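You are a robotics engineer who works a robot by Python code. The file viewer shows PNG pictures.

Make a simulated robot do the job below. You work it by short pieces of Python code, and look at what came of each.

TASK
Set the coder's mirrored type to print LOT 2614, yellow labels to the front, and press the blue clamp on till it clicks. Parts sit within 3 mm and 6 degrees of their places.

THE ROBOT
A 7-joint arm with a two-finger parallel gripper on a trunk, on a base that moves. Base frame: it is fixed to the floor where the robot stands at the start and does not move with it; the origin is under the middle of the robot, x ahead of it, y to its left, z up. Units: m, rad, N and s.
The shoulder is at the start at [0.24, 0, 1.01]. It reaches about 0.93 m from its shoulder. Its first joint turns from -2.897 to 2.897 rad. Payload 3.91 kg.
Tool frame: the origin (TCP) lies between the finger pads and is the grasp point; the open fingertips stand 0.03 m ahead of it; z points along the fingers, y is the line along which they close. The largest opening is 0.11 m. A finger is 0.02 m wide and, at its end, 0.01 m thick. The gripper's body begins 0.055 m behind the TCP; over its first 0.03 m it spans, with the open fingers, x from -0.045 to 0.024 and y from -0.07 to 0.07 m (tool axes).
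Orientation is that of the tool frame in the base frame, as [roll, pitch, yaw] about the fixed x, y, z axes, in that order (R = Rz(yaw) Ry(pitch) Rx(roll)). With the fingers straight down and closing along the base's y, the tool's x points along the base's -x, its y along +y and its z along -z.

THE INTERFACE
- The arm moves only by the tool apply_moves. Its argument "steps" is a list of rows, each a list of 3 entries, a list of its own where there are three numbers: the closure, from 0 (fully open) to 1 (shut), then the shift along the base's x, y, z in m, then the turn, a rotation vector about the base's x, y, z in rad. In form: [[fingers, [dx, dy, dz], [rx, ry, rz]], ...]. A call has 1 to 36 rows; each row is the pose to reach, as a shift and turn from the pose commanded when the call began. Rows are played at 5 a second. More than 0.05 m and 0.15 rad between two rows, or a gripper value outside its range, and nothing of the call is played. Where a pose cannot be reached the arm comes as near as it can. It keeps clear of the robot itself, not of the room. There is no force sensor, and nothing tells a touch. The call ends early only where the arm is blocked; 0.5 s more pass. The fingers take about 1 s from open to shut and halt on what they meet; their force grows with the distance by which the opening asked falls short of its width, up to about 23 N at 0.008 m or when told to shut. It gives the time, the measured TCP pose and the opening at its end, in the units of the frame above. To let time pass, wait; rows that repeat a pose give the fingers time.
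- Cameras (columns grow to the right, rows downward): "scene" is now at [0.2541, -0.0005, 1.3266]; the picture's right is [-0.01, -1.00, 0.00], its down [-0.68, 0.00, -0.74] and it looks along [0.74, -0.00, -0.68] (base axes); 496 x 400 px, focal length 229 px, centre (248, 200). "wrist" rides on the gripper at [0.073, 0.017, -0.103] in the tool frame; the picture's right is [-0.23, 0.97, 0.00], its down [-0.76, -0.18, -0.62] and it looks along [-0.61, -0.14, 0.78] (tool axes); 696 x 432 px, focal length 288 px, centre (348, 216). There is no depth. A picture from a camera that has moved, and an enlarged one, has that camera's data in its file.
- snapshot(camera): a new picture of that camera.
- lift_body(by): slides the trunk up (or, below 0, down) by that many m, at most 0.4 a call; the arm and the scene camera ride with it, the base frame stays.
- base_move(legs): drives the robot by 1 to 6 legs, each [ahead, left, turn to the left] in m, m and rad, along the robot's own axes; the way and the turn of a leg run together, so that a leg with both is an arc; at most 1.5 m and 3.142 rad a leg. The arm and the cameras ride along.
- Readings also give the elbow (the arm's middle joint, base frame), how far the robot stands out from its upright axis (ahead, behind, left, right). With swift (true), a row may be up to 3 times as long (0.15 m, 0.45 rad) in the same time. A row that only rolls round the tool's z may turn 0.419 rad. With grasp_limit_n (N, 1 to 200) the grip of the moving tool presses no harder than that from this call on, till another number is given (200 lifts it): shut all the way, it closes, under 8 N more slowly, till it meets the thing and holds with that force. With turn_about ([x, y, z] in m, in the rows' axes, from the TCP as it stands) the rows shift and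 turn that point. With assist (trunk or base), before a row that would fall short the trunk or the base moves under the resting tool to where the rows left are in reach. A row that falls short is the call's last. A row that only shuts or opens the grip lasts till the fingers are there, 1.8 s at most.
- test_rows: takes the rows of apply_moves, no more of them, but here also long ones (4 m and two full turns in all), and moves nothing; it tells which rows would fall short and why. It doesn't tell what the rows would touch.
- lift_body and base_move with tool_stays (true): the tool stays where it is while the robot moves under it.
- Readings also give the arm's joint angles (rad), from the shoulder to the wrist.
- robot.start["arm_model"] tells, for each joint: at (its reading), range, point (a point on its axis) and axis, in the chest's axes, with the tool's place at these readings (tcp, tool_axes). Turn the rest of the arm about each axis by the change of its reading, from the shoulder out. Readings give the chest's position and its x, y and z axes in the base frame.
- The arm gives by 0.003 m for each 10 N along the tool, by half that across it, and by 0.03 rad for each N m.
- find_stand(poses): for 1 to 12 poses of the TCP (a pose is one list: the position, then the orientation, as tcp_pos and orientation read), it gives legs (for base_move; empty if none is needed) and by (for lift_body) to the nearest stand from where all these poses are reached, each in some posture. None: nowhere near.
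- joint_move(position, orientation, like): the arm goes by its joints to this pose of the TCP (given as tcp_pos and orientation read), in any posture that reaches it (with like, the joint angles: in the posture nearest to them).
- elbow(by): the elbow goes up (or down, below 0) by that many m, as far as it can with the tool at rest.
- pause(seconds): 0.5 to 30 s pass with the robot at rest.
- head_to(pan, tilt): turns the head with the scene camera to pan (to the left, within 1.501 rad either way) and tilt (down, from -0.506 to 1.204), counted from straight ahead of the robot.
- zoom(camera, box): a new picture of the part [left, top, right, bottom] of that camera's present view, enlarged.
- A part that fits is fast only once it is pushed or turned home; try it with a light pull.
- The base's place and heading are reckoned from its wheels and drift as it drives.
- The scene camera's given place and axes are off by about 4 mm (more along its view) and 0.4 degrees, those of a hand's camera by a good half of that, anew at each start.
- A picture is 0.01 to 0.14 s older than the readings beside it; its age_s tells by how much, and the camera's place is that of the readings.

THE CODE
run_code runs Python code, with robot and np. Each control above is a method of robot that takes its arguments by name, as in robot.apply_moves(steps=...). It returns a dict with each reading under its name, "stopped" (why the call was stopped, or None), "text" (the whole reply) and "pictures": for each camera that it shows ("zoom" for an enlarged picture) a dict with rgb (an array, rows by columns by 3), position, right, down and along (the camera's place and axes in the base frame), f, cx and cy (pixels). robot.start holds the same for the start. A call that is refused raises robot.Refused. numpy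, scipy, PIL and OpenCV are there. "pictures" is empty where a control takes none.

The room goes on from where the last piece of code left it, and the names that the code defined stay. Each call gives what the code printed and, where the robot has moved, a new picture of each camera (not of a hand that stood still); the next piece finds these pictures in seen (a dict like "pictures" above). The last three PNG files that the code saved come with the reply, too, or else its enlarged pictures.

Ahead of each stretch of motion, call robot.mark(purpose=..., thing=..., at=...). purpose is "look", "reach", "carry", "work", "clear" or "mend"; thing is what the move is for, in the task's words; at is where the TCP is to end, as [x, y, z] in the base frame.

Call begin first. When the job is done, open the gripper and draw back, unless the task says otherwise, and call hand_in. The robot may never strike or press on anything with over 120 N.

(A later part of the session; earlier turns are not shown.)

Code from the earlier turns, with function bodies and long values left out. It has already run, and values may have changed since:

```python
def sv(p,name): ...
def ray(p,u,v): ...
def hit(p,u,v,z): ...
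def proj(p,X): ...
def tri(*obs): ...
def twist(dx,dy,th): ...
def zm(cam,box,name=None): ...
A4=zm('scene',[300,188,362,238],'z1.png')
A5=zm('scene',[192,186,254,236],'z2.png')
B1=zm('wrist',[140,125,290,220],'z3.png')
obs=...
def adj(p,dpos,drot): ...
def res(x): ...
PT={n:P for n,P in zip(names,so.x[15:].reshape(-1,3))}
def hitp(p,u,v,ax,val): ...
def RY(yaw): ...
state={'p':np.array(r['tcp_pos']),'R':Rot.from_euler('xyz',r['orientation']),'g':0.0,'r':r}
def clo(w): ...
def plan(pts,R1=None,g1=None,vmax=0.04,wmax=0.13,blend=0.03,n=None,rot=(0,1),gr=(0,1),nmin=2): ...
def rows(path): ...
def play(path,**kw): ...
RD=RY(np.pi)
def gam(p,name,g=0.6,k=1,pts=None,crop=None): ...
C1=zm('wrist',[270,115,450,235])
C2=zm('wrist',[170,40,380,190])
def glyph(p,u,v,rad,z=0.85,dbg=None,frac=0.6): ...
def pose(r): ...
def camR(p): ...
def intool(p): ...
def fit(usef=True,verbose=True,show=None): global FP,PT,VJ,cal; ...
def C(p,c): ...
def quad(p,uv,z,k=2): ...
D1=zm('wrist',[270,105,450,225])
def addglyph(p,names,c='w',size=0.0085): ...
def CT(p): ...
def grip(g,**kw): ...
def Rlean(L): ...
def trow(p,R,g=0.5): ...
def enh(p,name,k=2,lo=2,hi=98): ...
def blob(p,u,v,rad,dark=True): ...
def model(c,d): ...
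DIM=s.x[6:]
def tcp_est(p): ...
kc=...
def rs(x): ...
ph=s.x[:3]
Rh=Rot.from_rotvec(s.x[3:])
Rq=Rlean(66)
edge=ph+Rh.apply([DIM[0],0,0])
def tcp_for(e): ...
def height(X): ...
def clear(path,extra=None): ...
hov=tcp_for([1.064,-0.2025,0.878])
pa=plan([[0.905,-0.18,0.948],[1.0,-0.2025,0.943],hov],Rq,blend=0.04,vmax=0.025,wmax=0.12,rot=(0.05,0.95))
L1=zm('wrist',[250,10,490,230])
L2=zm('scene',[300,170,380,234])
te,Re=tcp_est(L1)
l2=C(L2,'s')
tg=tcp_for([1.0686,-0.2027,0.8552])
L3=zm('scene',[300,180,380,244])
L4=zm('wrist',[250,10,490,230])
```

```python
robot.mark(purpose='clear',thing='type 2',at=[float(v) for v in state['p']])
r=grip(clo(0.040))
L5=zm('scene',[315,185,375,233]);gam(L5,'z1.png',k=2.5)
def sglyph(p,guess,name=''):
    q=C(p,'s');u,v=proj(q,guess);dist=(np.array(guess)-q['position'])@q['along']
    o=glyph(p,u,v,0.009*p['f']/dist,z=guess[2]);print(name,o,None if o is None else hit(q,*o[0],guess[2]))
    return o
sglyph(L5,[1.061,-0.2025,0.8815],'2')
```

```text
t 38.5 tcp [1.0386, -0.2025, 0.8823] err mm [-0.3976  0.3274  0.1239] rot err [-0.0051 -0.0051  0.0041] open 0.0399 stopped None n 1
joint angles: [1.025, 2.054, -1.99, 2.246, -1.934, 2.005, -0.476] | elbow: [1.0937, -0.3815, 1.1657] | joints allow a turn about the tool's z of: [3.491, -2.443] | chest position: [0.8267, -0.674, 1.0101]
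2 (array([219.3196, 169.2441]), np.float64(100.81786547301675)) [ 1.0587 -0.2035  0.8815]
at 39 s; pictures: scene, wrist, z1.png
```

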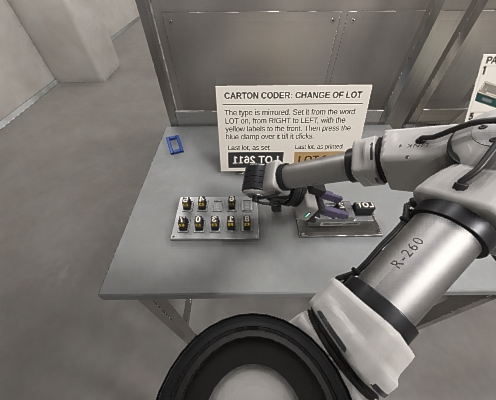

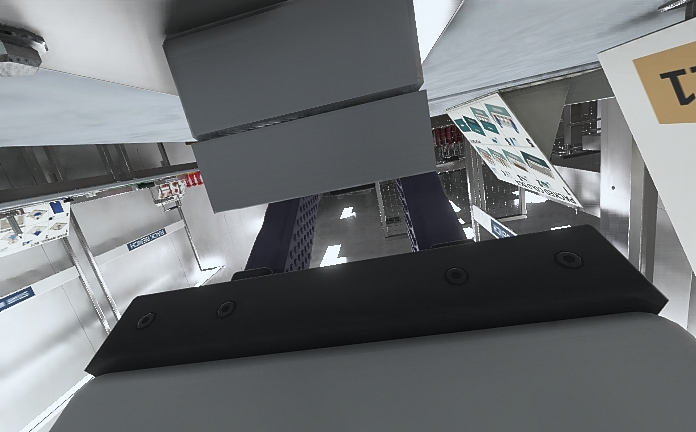

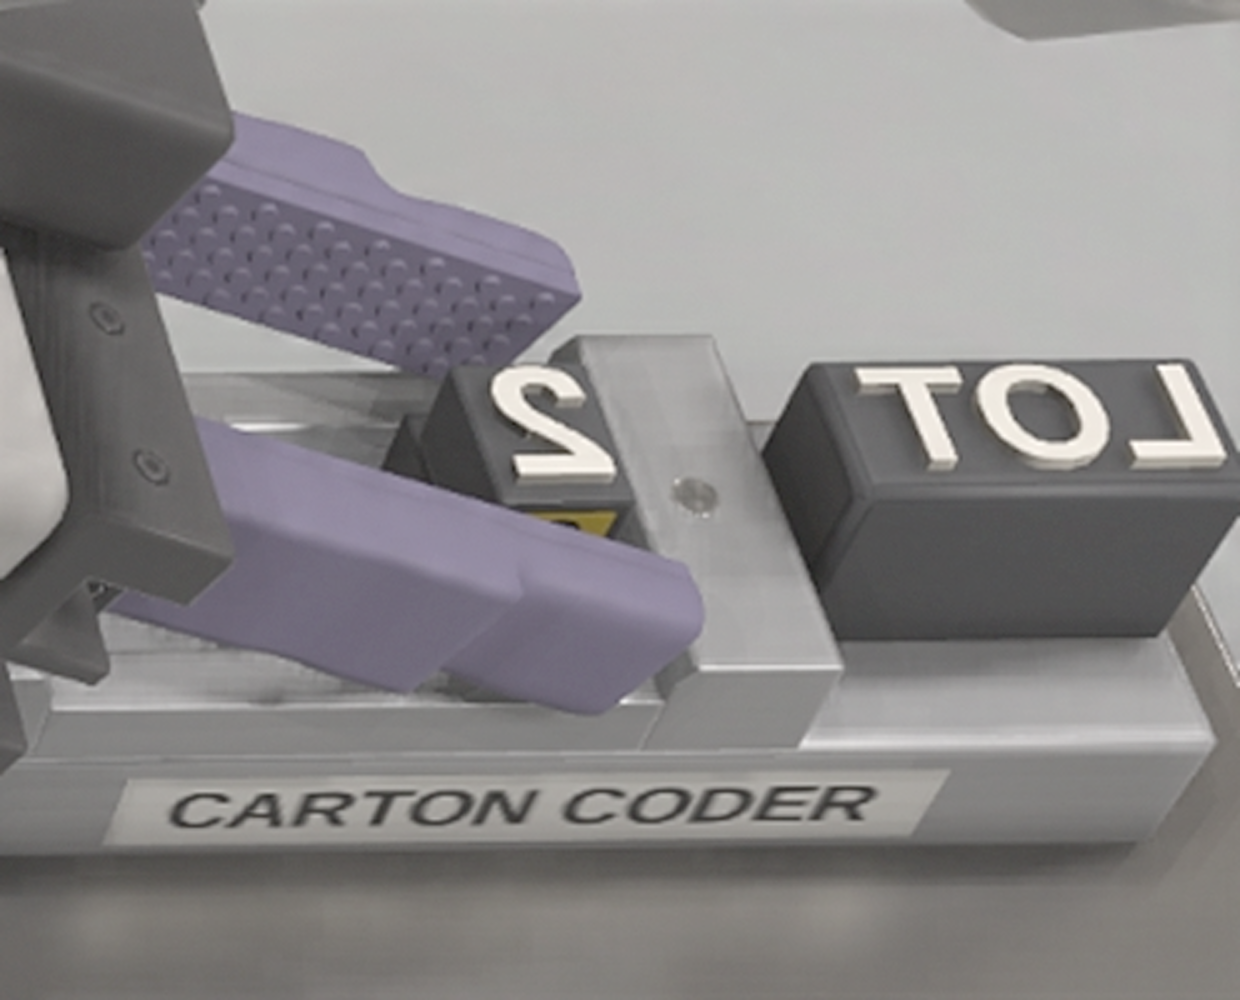

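```python
zt=PT['6'][2]-0.0016
print(zt)
c1=C(C1,'w');c2=C(C2,'w');a5=C(A5,'s');d1=C(D1,'w')
q2=quad(d1,[(476,497),(786,434),(829,629),(536,686)],zt)
q6=quad(c1,[(547,551),(770,503),(793,636),(583,675)],zt)
q4=quad(c2,[(850,158),(1078,98),(1117,288),(902,342)],zt)
for n,pts in {'2':[(174,81),(224,81),(219,124),(169,124)],'6':[(294,80),(342,80),(340,123),(291,123)],'4':[(54,82),(104,82),(96,124),(45,124)],'1':[(284,237),(338,237),(336,286),(281,286)]}.items():
    print(n,end=' ');quad(a5,pts,zt,k=1)
ZG=0.878
g6=np.array([0.7846-0.0026,-0.159,ZG])
pa=plan([state['p']+[-0.02,0,0.06],[g6[0],g6[1],0.955],g6],RD,None,blend=[0.04,0.05],vmax=0.035,rot=(0.08,0.72))
print(len(pa),clear(pa))
print(robot.test_rows(steps=rows(pa))['text'])
```

```text
0.8601156858584224
centre [ 0.7447 -0.1592  0.8601] sides mm [21.1, 15.9, 21.3, 16.0] angles [-0.1, 0.9, 0.3, 0.2]
centre [ 0.7845 -0.159   0.8601] sides mm [21.9, 15.9, 21.5, 15.4] angles [1.1, -2.2, -0.2, -0.7]
centre [ 0.7049 -0.1591  0.8601] sides mm [21.4, 16.5, 21.5, 16.6] angles [-0.1, -1.0, 0.1, -1.3]
2 centre [ 0.7455 -0.159   0.8601] sides mm [16.8, 19.0, 16.4, 19.0] angles [-0.9, -1.1, -0.9, -0.1]
6 centre [ 0.7853 -0.1592  0.8601] sides mm [16.1, 19.0, 16.1, 19.0] angles [-0.9, -0.6, -0.9, -0.6]
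4 centre [ 0.7051 -0.1585  0.8601] sides mm [16.8, 18.5, 16.7, 18.5] angles [-0.9, -1.8, -0.9, -1.8]
1 centre [ 0.7853 -0.2248  0.8601] sides mm [16.8, 18.7, 16.8, 18.7] angles [-0.9, -0.4, -0.9, -0.2]
18 [4, 12, 23, 38, 50, 49, 61, 95, 97, 98, 58, 58, 48, 29, 11, -3, -12, -15]
every row is in reach
at 39 s; pictures: scene, wrist
```

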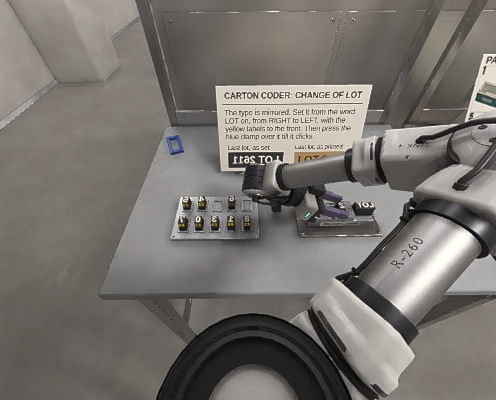

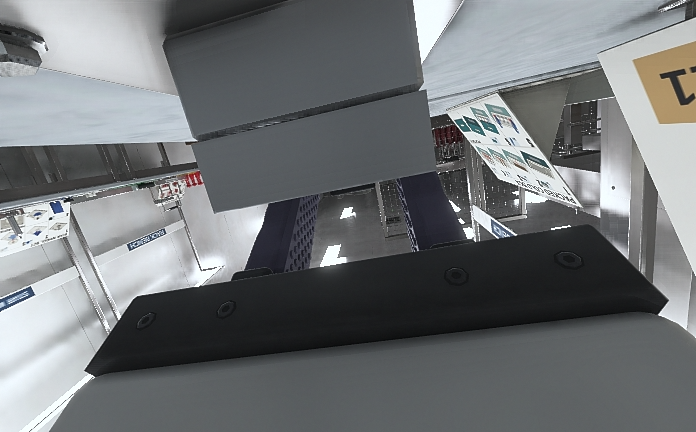

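```python
robot.mark(purpose='reach',thing='type 6',at=[float(v) for v in g6])
r=play(pa)
M1=zm('wrist',[270,105,450,225]);gam(M1,'z1.png',k=2)
M2=zm('scene',[300,183,380,247]);gam(M2,'z2.png',k=2.5)
sglyph(M2,[1.059,-0.2025,0.8815],'2')
```

```text
t 42.4 tcp [0.7819, -0.1595, 0.8768] err mm [-0.1 -0.5 -1.2] rot err [ 0.0006 -0.007  -0.0006] open 0.0399 stopped None n 18
joint angles: [0.934, 1.794, -1.501, 2.086, -1.346, 1.527, -0.433] | elbow: [1.0927, -0.3448, 1.0915] | joints allow a turn about the tool's z of: [3.491, -2.618] | chest position: [0.8267, -0.674, 1.0101]
2 (array([257.7628, 140.0219]), np.float64(108.01881314487447)) [ 1.0588 -0.2037  0.8815]
at 42 s; pictures: scene, wrist, z1.png, z2.png
```

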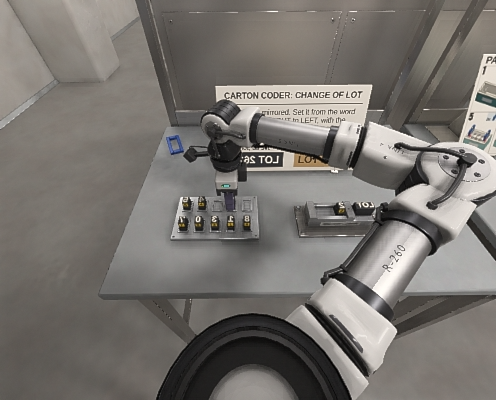

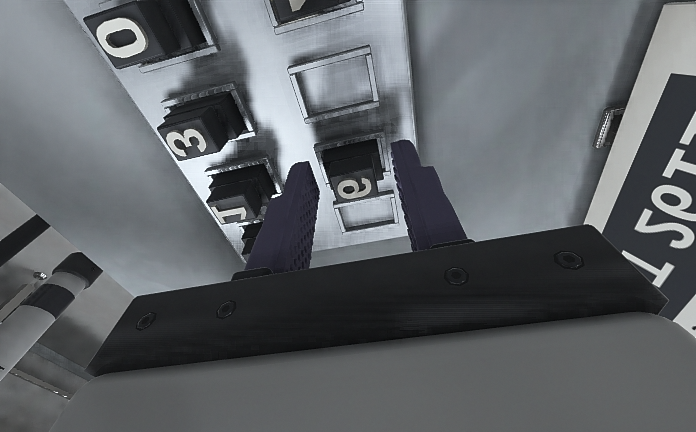

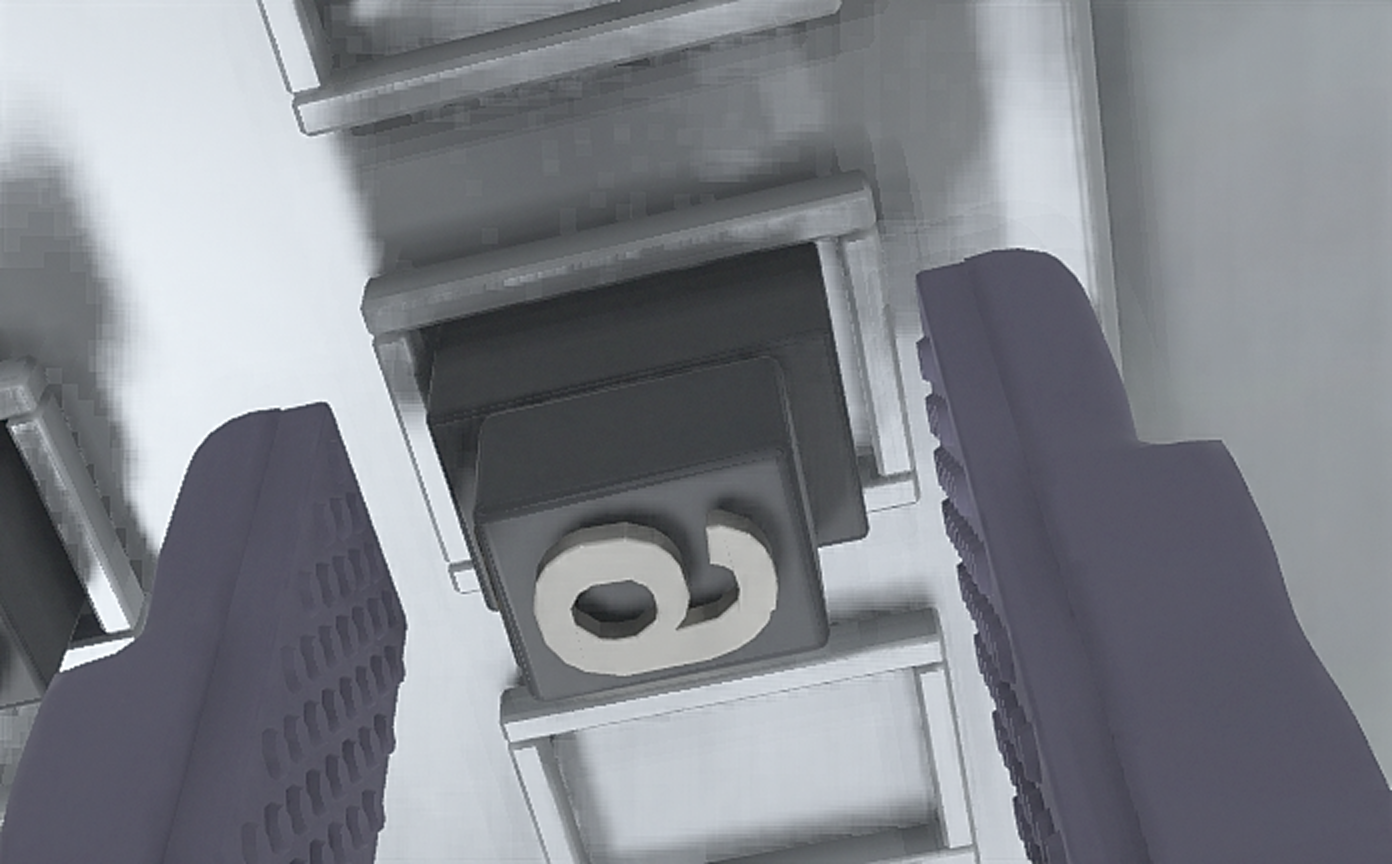

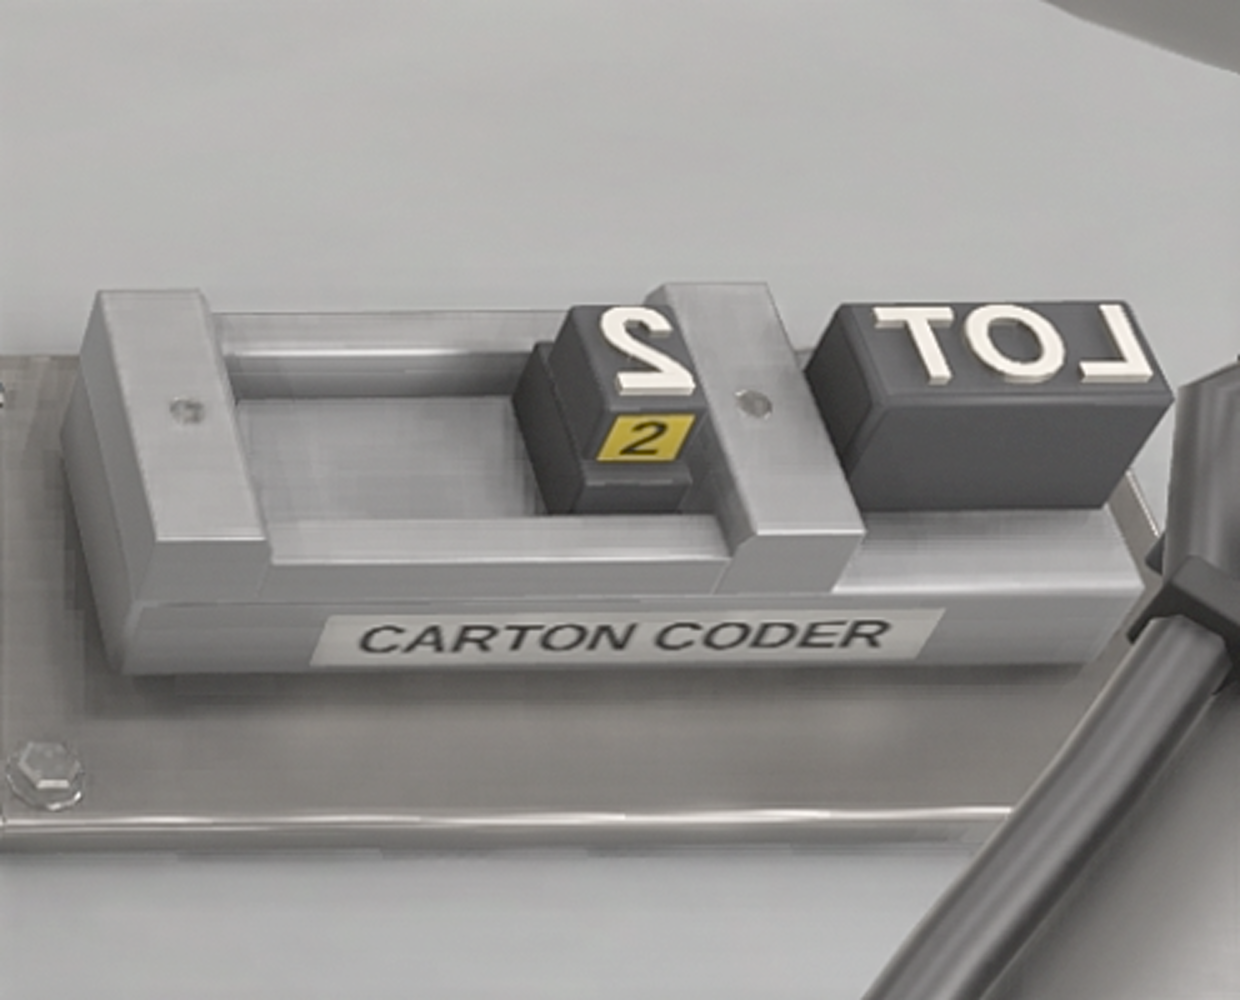

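```python
r=grip(1.0)
N0=zm('wrist',[270,105,450,225]);gam(N0,'z1.png',k=2)
robot.mark(purpose='carry',thing='type 6',at=[1.043,-0.2025,0.898])
if 0.018<r['opening']<0.024:
    r=play(plan([state['p']+[0,0,0.02]],vmax=0.012))
N1=zm('wrist',[270,105,450,225]);gam(N1,'z2.png',k=2)
def tglyph(p,u=330,v=298,z=0.016):
    q=CT(p);q2=dict(q);q2['rgb']=p['rgb'];o=glyph(q2,u,v,62,z=z);print(o,None if o is None else hit(q,*o[0],z));return o
tglyph(M1);tglyph(N0);tglyph(N1)
```

```text
t 43.4 tcp [0.782, -0.1594, 0.8768] err mm [ 0.  -0.4 -1.2] rot err [ 0.0016 -0.001   0.0006] open 0.0207 stopped None n 1
joint angles: [0.935, 1.792, -1.499, 2.086, -1.344, 1.525, -0.435] | elbow: [1.0941, -0.3434, 1.0922] | joints allow a turn about the tool's z of: [3.491, -2.618] | chest position: [0.8267, -0.674, 1.0101]
t 44.2 tcp [0.7828, -0.1593, 0.8981] err mm [ 0.8 -0.3  0.1] rot err [ 0.0016 -0.001   0.0006] open 0.0207 stopped None n 2
joint angles: [0.939, 1.815, -1.459, 2.073, -1.306, 1.552, -0.443] | elbow: [1.0898, -0.3431, 1.1034] | joints allow a turn about the tool's z of: [3.491, -2.618] | chest position: [0.8267, -0.6741, 1.0101]
(array([326.9043, 303.0006]), np.float64(109.85292600785633)) [-0.0038 -0.0005  0.016 ]
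(array([339.2041, 305.1922]), np.float64(88.50897636871434)) [-0.0045  0.001   0.016 ]
(array([339.2454, 305.0718]), np.float64(88.74992719731624)) [-0.0045  0.001   0.016 ]
at 44 s; pictures: scene, wrist, z1.png, z2.png
```

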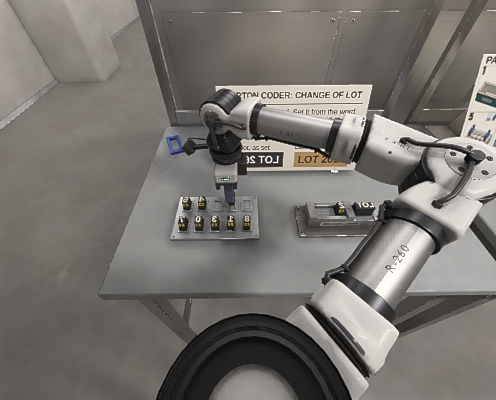

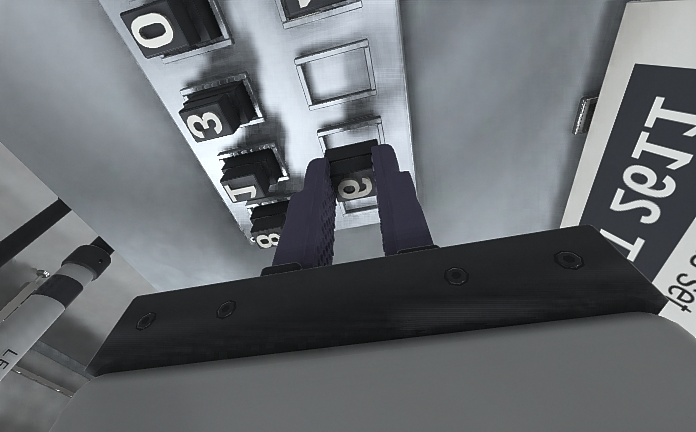

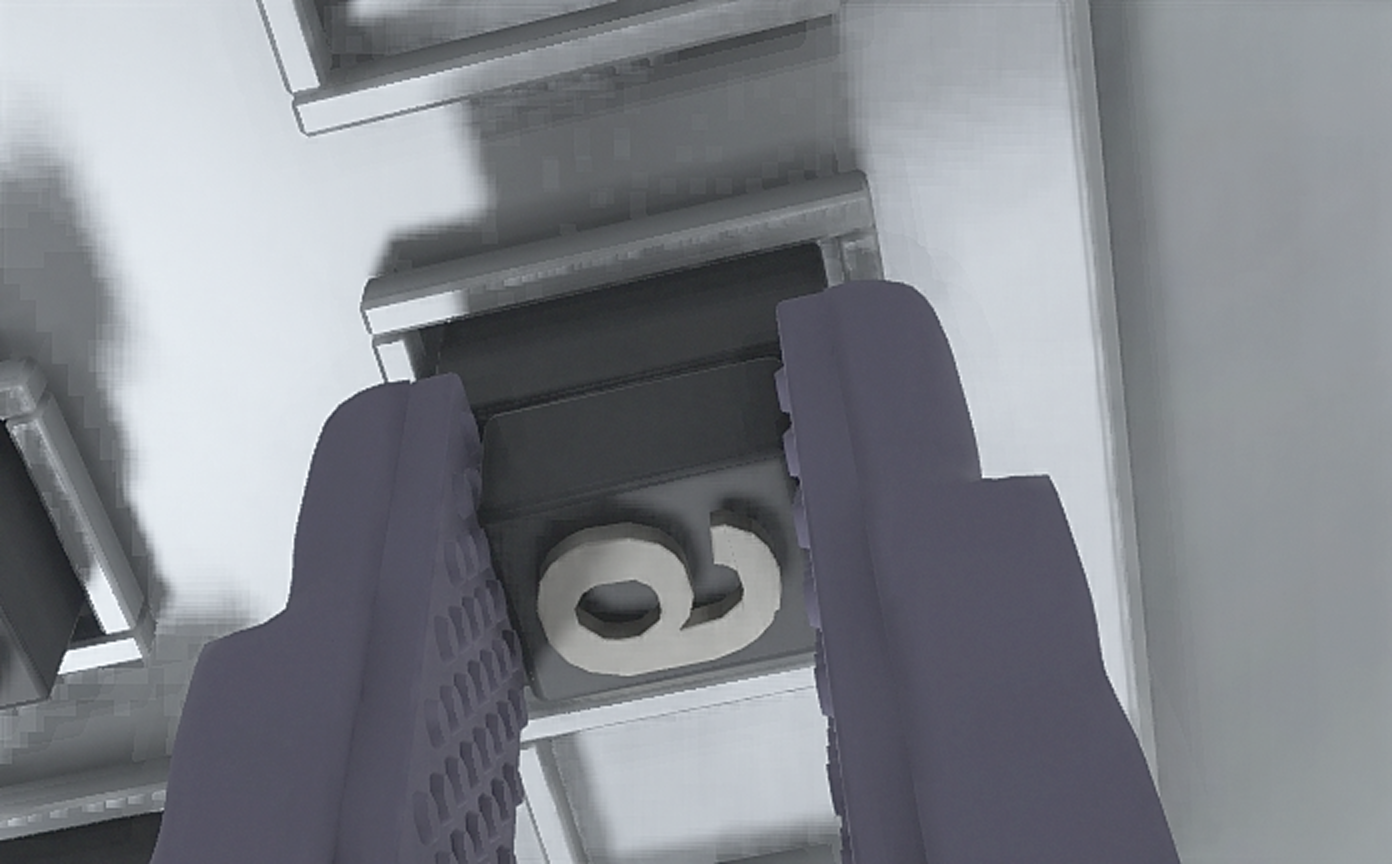

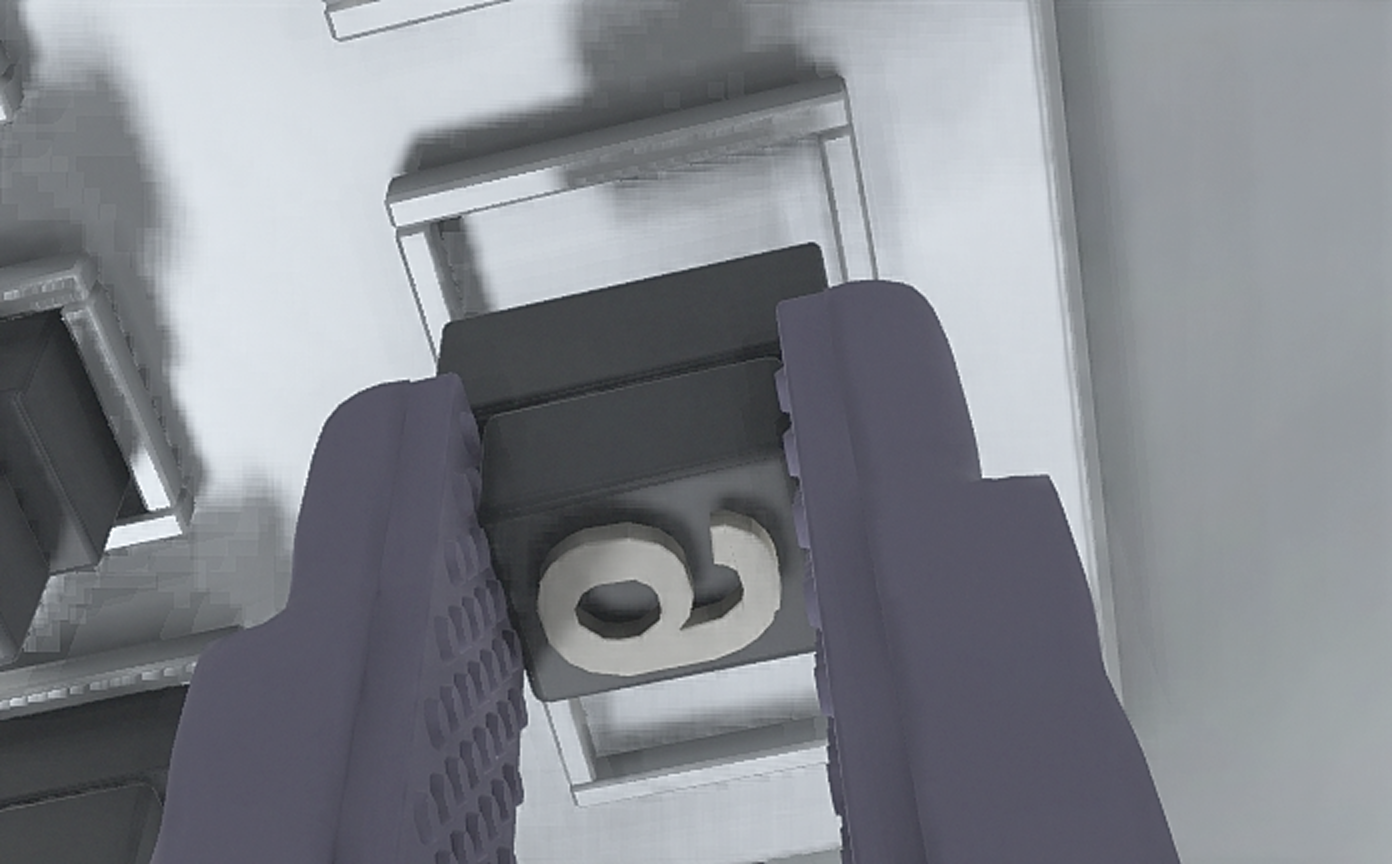

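```python
quad(CT(M1),[(473,516),(786,446),(831,645),(533,703)],0.0177)
p0=state['p']
r=play(plan([[p0[0]+0.01,p0[1],0.942],[1.0347,-0.2026,0.942],[1.0347,-0.2026,0.915]],blend=[0.035,0.025],vmax=0.035))
O1=zm('wrist',[230,10,490,230]);gam(O1,'z1.png',k=2)
O2=zm('scene',[300,176,380,240]);gam(O2,'z2.png',k=2.5)
```

```text
centre [-0.0029 -0.0002  0.0177] sides mm [21.3, 16.2, 21.5, 15.8] angles [-1.0, -1.0, -0.1, -0.1]
t 47.1 tcp [1.0371, -0.202, 0.9159] err mm [2.4 0.6 0.9] rot err [ 0.0016 -0.001   0.0006] open 0.0207 stopped None n 13
joint angles: [1.522, 1.709, -1.36, 2.032, -1.354, 1.696, -1.051] | elbow: [1.1861, -0.5298, 1.0668] | joints allow a turn about the tool's z of: [2.618, -1.92] | chest position: [0.8267, -0.674, 1.0101]
at 47 s; pictures: scene, wrist, z1.png, z2.png
```

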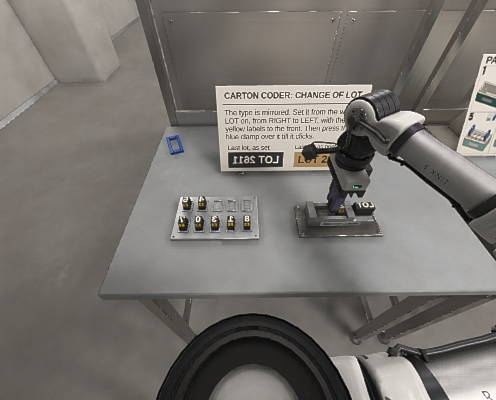

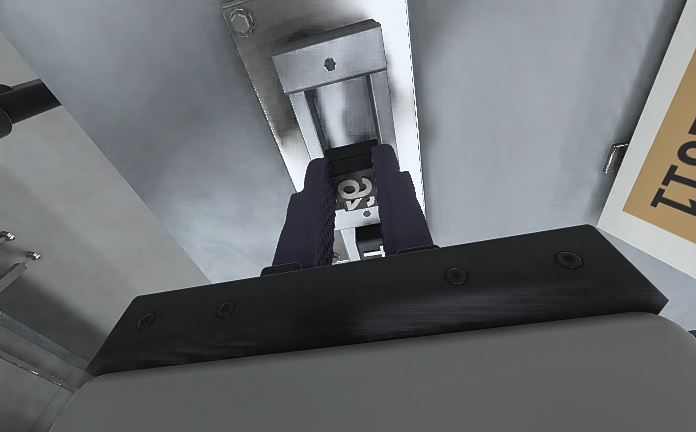

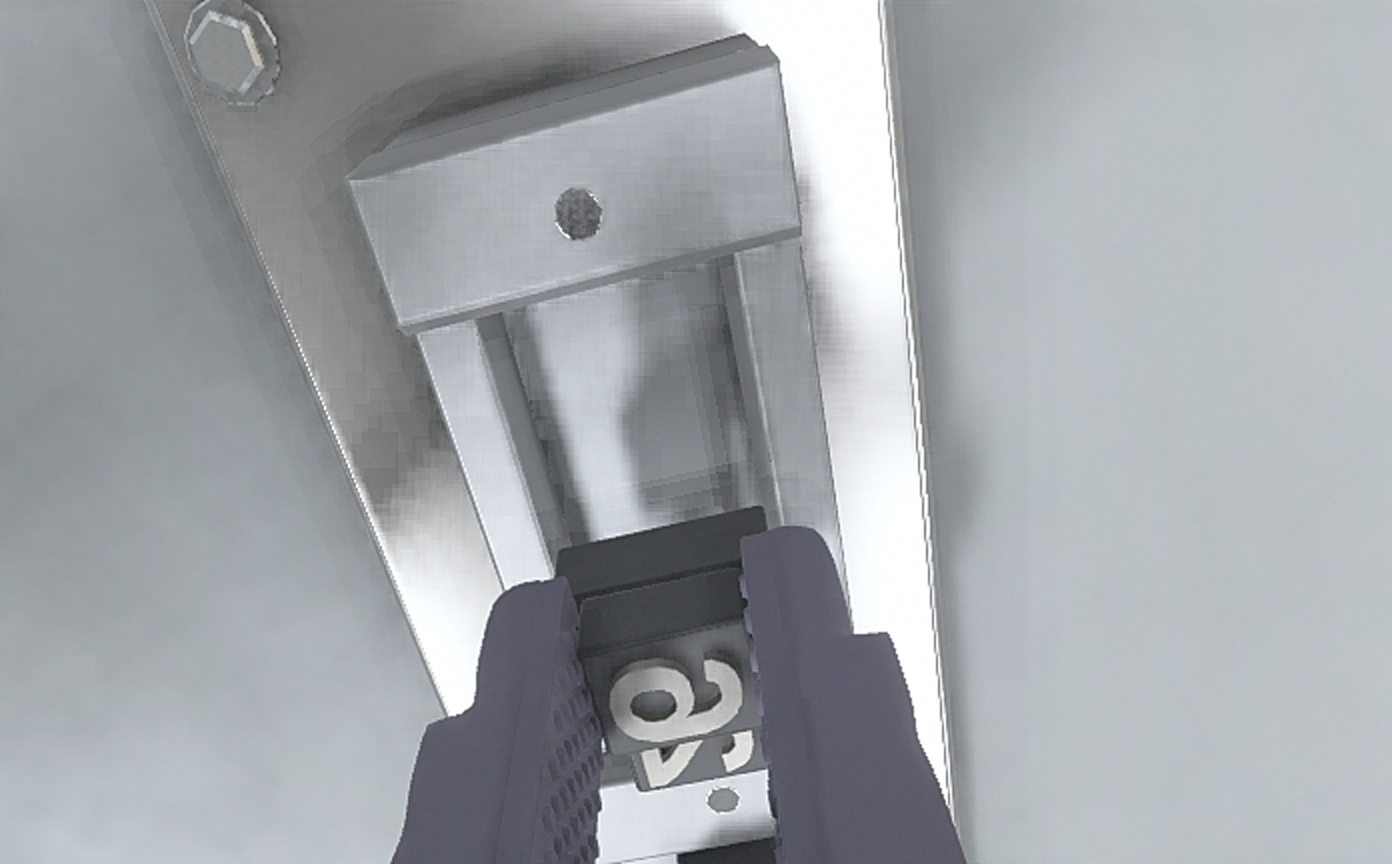

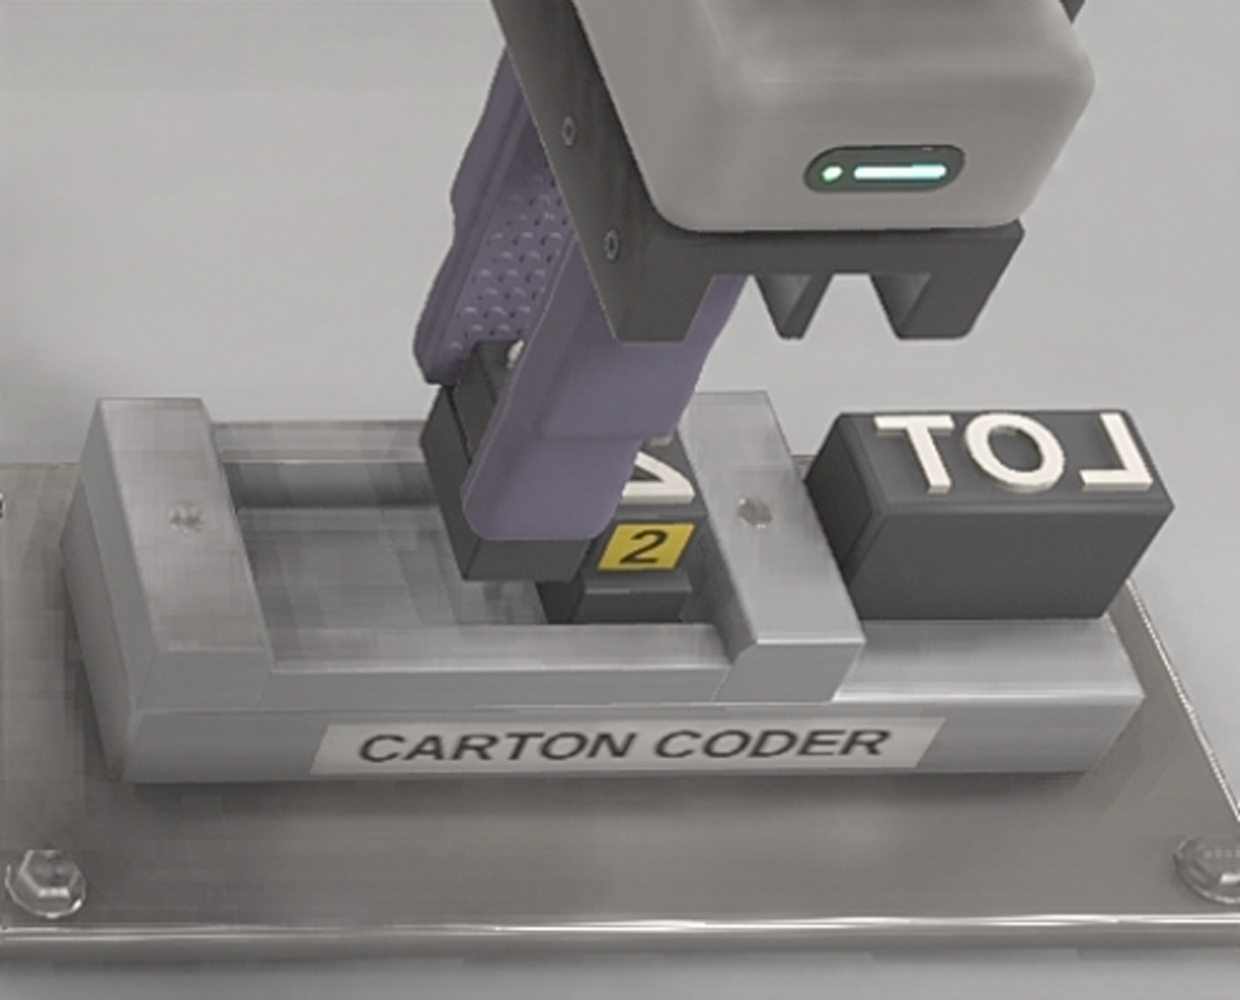

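```python
for n,(u,v) in {'LFL':(347,180),'LBL':(777,58),'LFR':(400,327),'LBR':(801,227),'hL':(578,213),'hR':(723,800)}.items(): obs[n].append((O1,'w',1,u/2,v/2))
so=fit(True,show=['hL','hR','LFR','LBR','RFL','RBL','LBL','LFL'])
te,Re=tcp_est(O1);print('cmd',state['p'],'est',te,(Re*state['R'].inv()).as_rotvec())
ot=CT(O1);print('foot left edge, tool',hit(ot,558/2,549/2,0.0475),hit(ot,764/2,505/2,0.0475))
print('foot left edge, world',[te+Re.apply(hit(ot,u/2,v/2,0.0475)) for u,v in [(558,549),(764,505)]])
o2=C(O2,'s');print('scene: foot front bottom',hitp(o2,464/2.5,581/2.5,1,-0.2176),hitp(o2,573/2.5,581/2.5,1,-0.2176))
print('2 foot front top',hitp(o2,585/2.5,592/2.5,1,-0.2176),hitp(o2,690/2.5,590/2.5,1,-0.2176))
```

```text
cal [-0.0034 -0.0023  0.0048 -0.0064 -0.0061 -0.0017 -0.0028 -0.0004  0.0012
 -0.0009 -0.0012  0.0017  0.0094 -0.003  -0.0239 -0.0004  0.0009 -0.0006] maxres 2.0223651242803937 cost 29.542147669992552
hL [ 0.9893 -0.2025  0.8659] sd [0.5486 0.4561 0.7296]
hR [ 1.0815 -0.2025  0.8661] sd [0.7506 0.5357 0.8309]
LFR [ 0.9966 -0.2285  0.8654] sd [0.5601 0.4781 0.8412]
LBR [ 0.9968 -0.1766  0.8657] sd [0.5848 0.5221 1.0177]
RFL [ 1.0741 -0.2287  0.8657] sd [0.702  0.5234 0.8263]
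RBL [ 1.0744 -0.177   0.8658] sd [0.7421 0.5513 0.8326]
LBL [ 0.9792 -0.1767  0.8658] sd [0.5706 0.496  0.7267]
LFL [ 0.9793 -0.2285  0.8658] sd [0.5342 0.4774 0.7344]
cmd [ 1.0347 -0.2026  0.915 ] est [ 1.0354 -0.202   0.9152] [0.0002 0.0006 0.0007]
foot left edge, tool [ 0.0055 -0.0147  0.0475] [0.0053 0.0151 0.0475]
foot left edge, world [array([ 1.0299, -0.2168,  0.8677]), array([ 1.0301, -0.187 ,  0.8677])]
scene: foot front bottom [ 1.0303 -0.2176  0.8681] [ 1.0478 -0.2176  0.8677]
2 foot front top [ 1.0505 -0.2176  0.8648] [ 1.0673 -0.2176  0.8649]
at 47 s; pictures: none, as the robot has not moved
```

```python
p0=state['p'].copy()
a=p0+[0,-0.0006,-0.008];b=p0+[0,-0.0006,-0.0170];c=b+[0.0066,0,-0.0004]
pa=plan([a,b],vmax=0.007,blend=0.004)
R_=state['R']
pa+=[(1.0,b+(c-b)*f,R_) for f in (0.3,0.7,1.0)]
r=play(pa)
P1=zm('wrist',[230,10,490,230]);gam(P1,'z1.png',k=2)
P2=zm('scene',[300,176,380,240]);gam(P2,'z2.png',k=2.5)
```

```text
t 48.8 tcp [1.0413, -0.2034, 0.8974] err mm [ 0.  -0.2 -0.2] rot err [ 0.0016 -0.001   0.0006] open 0.0207 stopped None n 7
joint angles: [1.534, 1.686, -1.393, 2.039, -1.388, 1.677, -1.063] | elbow: [1.1826, -0.5336, 1.0584] | joints allow a turn about the tool's z of: [3.142, -1.92] | chest position: [0.8267, -0.674, 1.0101]
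at 49 s; pictures: scene, wrist, z1.png, z2.png
```

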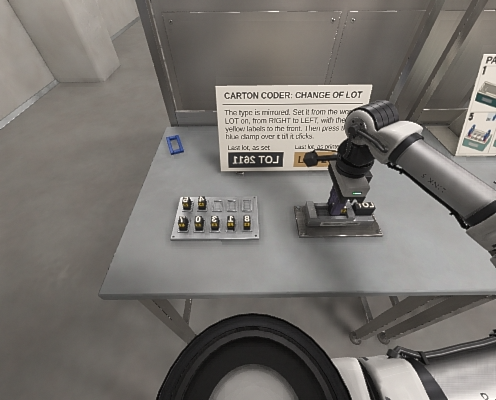

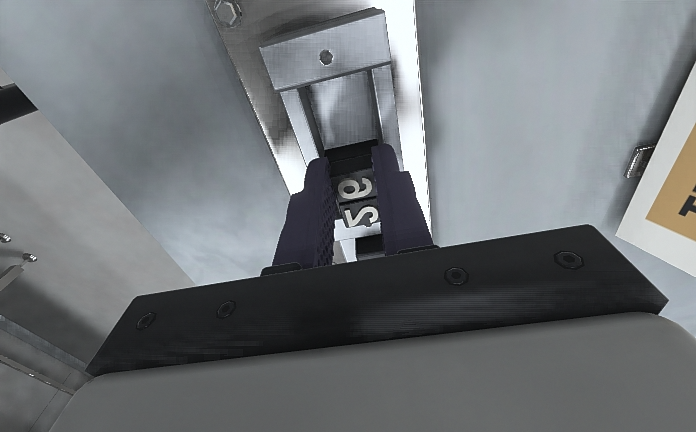

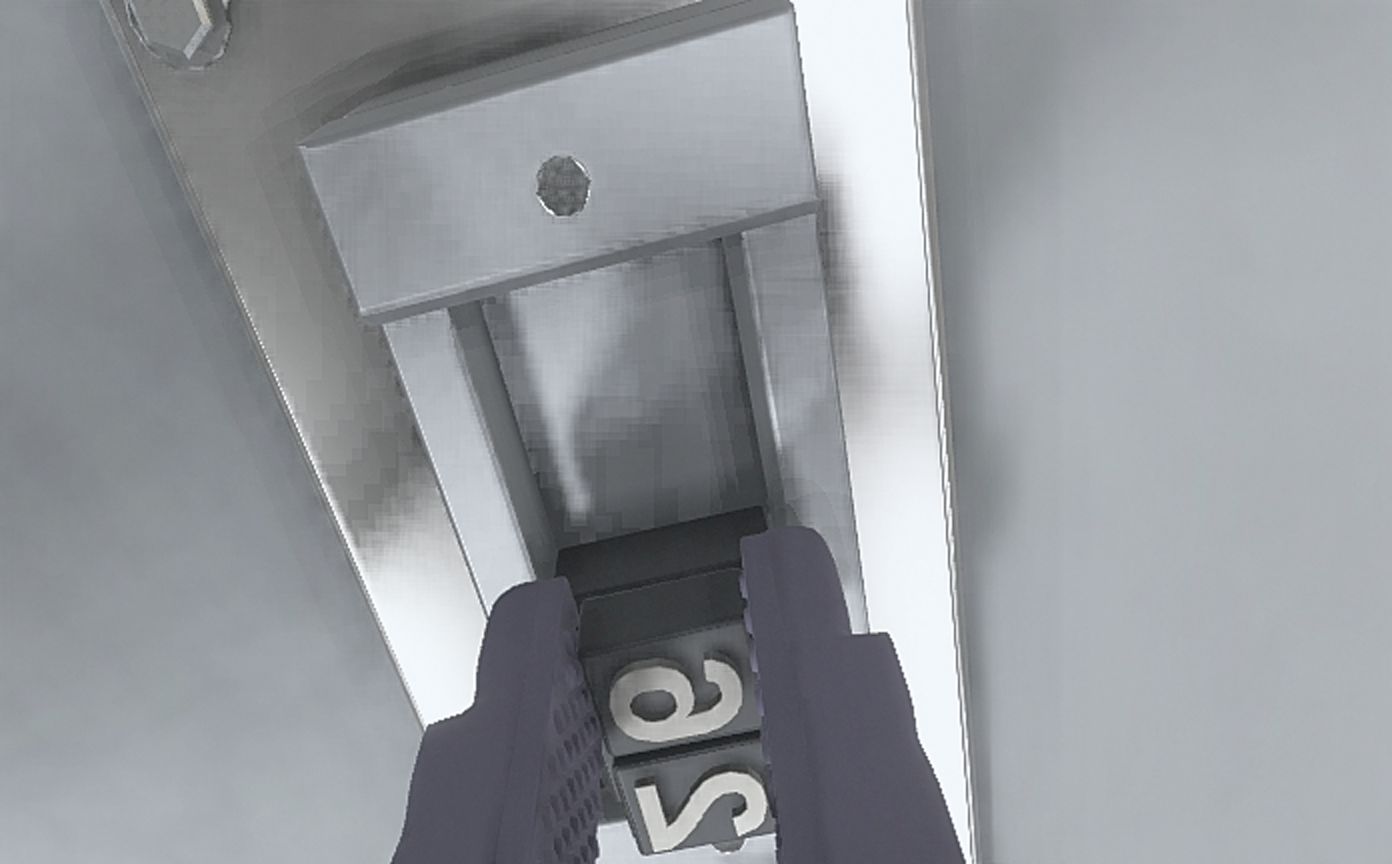

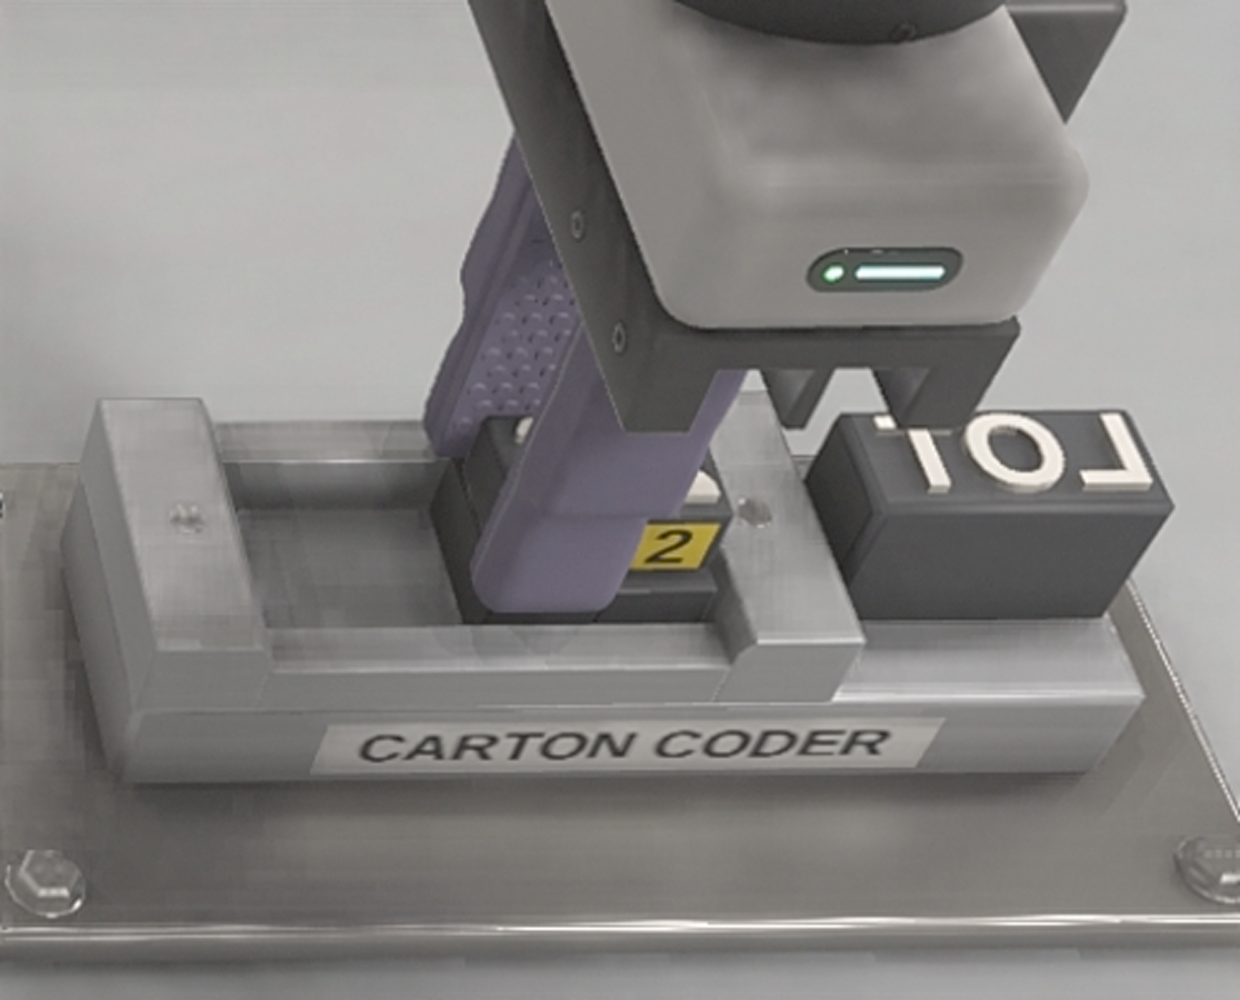

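```python
p0=state['p'].copy()
robot.mark(purpose='clear',thing='type 6',at=[float(p0[0]),float(p0[1]),0.93])
r=grip(clo(0.038))
g1=np.array([0.7820,-0.2249,ZG])
robot.mark(purpose='reach',thing='type 1',at=[float(v) for v in g1])
pa=plan([[p0[0],p0[1],0.945],[g1[0],g1[1],0.938],g1],blend=[0.028,0.035],vmax=0.038)
r=play(pa)
Q1=zm('wrist',[270,105,450,225]);gam(Q1,'z1.png',k=2)
Q2=zm('scene',[300,183,380,247]);gam(Q2,'z2.png',k=2.5)
sglyph(Q2,[1.063,-0.2025,0.8815],'2');sglyph(Q2,[1.045,-0.2025,0.8815],'6')
```

```text
t 49.7 tcp [1.0413, -0.2034, 0.8974] err mm [ 0.  -0.2 -0.2] rot err [ 0.0016 -0.001   0.0006] open 0.0378 stopped None n 1
joint angles: [1.534, 1.686, -1.393, 2.039, -1.388, 1.677, -1.063] | elbow: [1.1826, -0.5336, 1.0584] | joints allow a turn about the tool's z of: [3.142, -1.92] | chest position: [0.8267, -0.674, 1.0101]
t 52.9 tcp [0.7819, -0.2253, 0.878] err mm [-0.1 -0.4  0. ] rot err [ 0.0016 -0.001   0.0006] open 0.0378 stopped None n 14
joint angles: [1.038, 1.862, -1.473, 2.299, -1.29, 1.452, -0.33] | elbow: [1.1122, -0.3754, 1.1164] | joints allow a turn about the tool's z of: [3.316, -2.618] | chest position: [0.8268, -0.6748, 1.0101]
2 (array([268.2993, 138.4717]), np.float64(108.3278267156328)) [ 1.0628 -0.2037  0.8815]
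6 (array([224.197 , 138.1442]), np.float64(114.72660537938201)) [ 1.0454 -0.2033  0.8815]
at 53 s; pictures: scene, wrist, z1.png, z2.png
```

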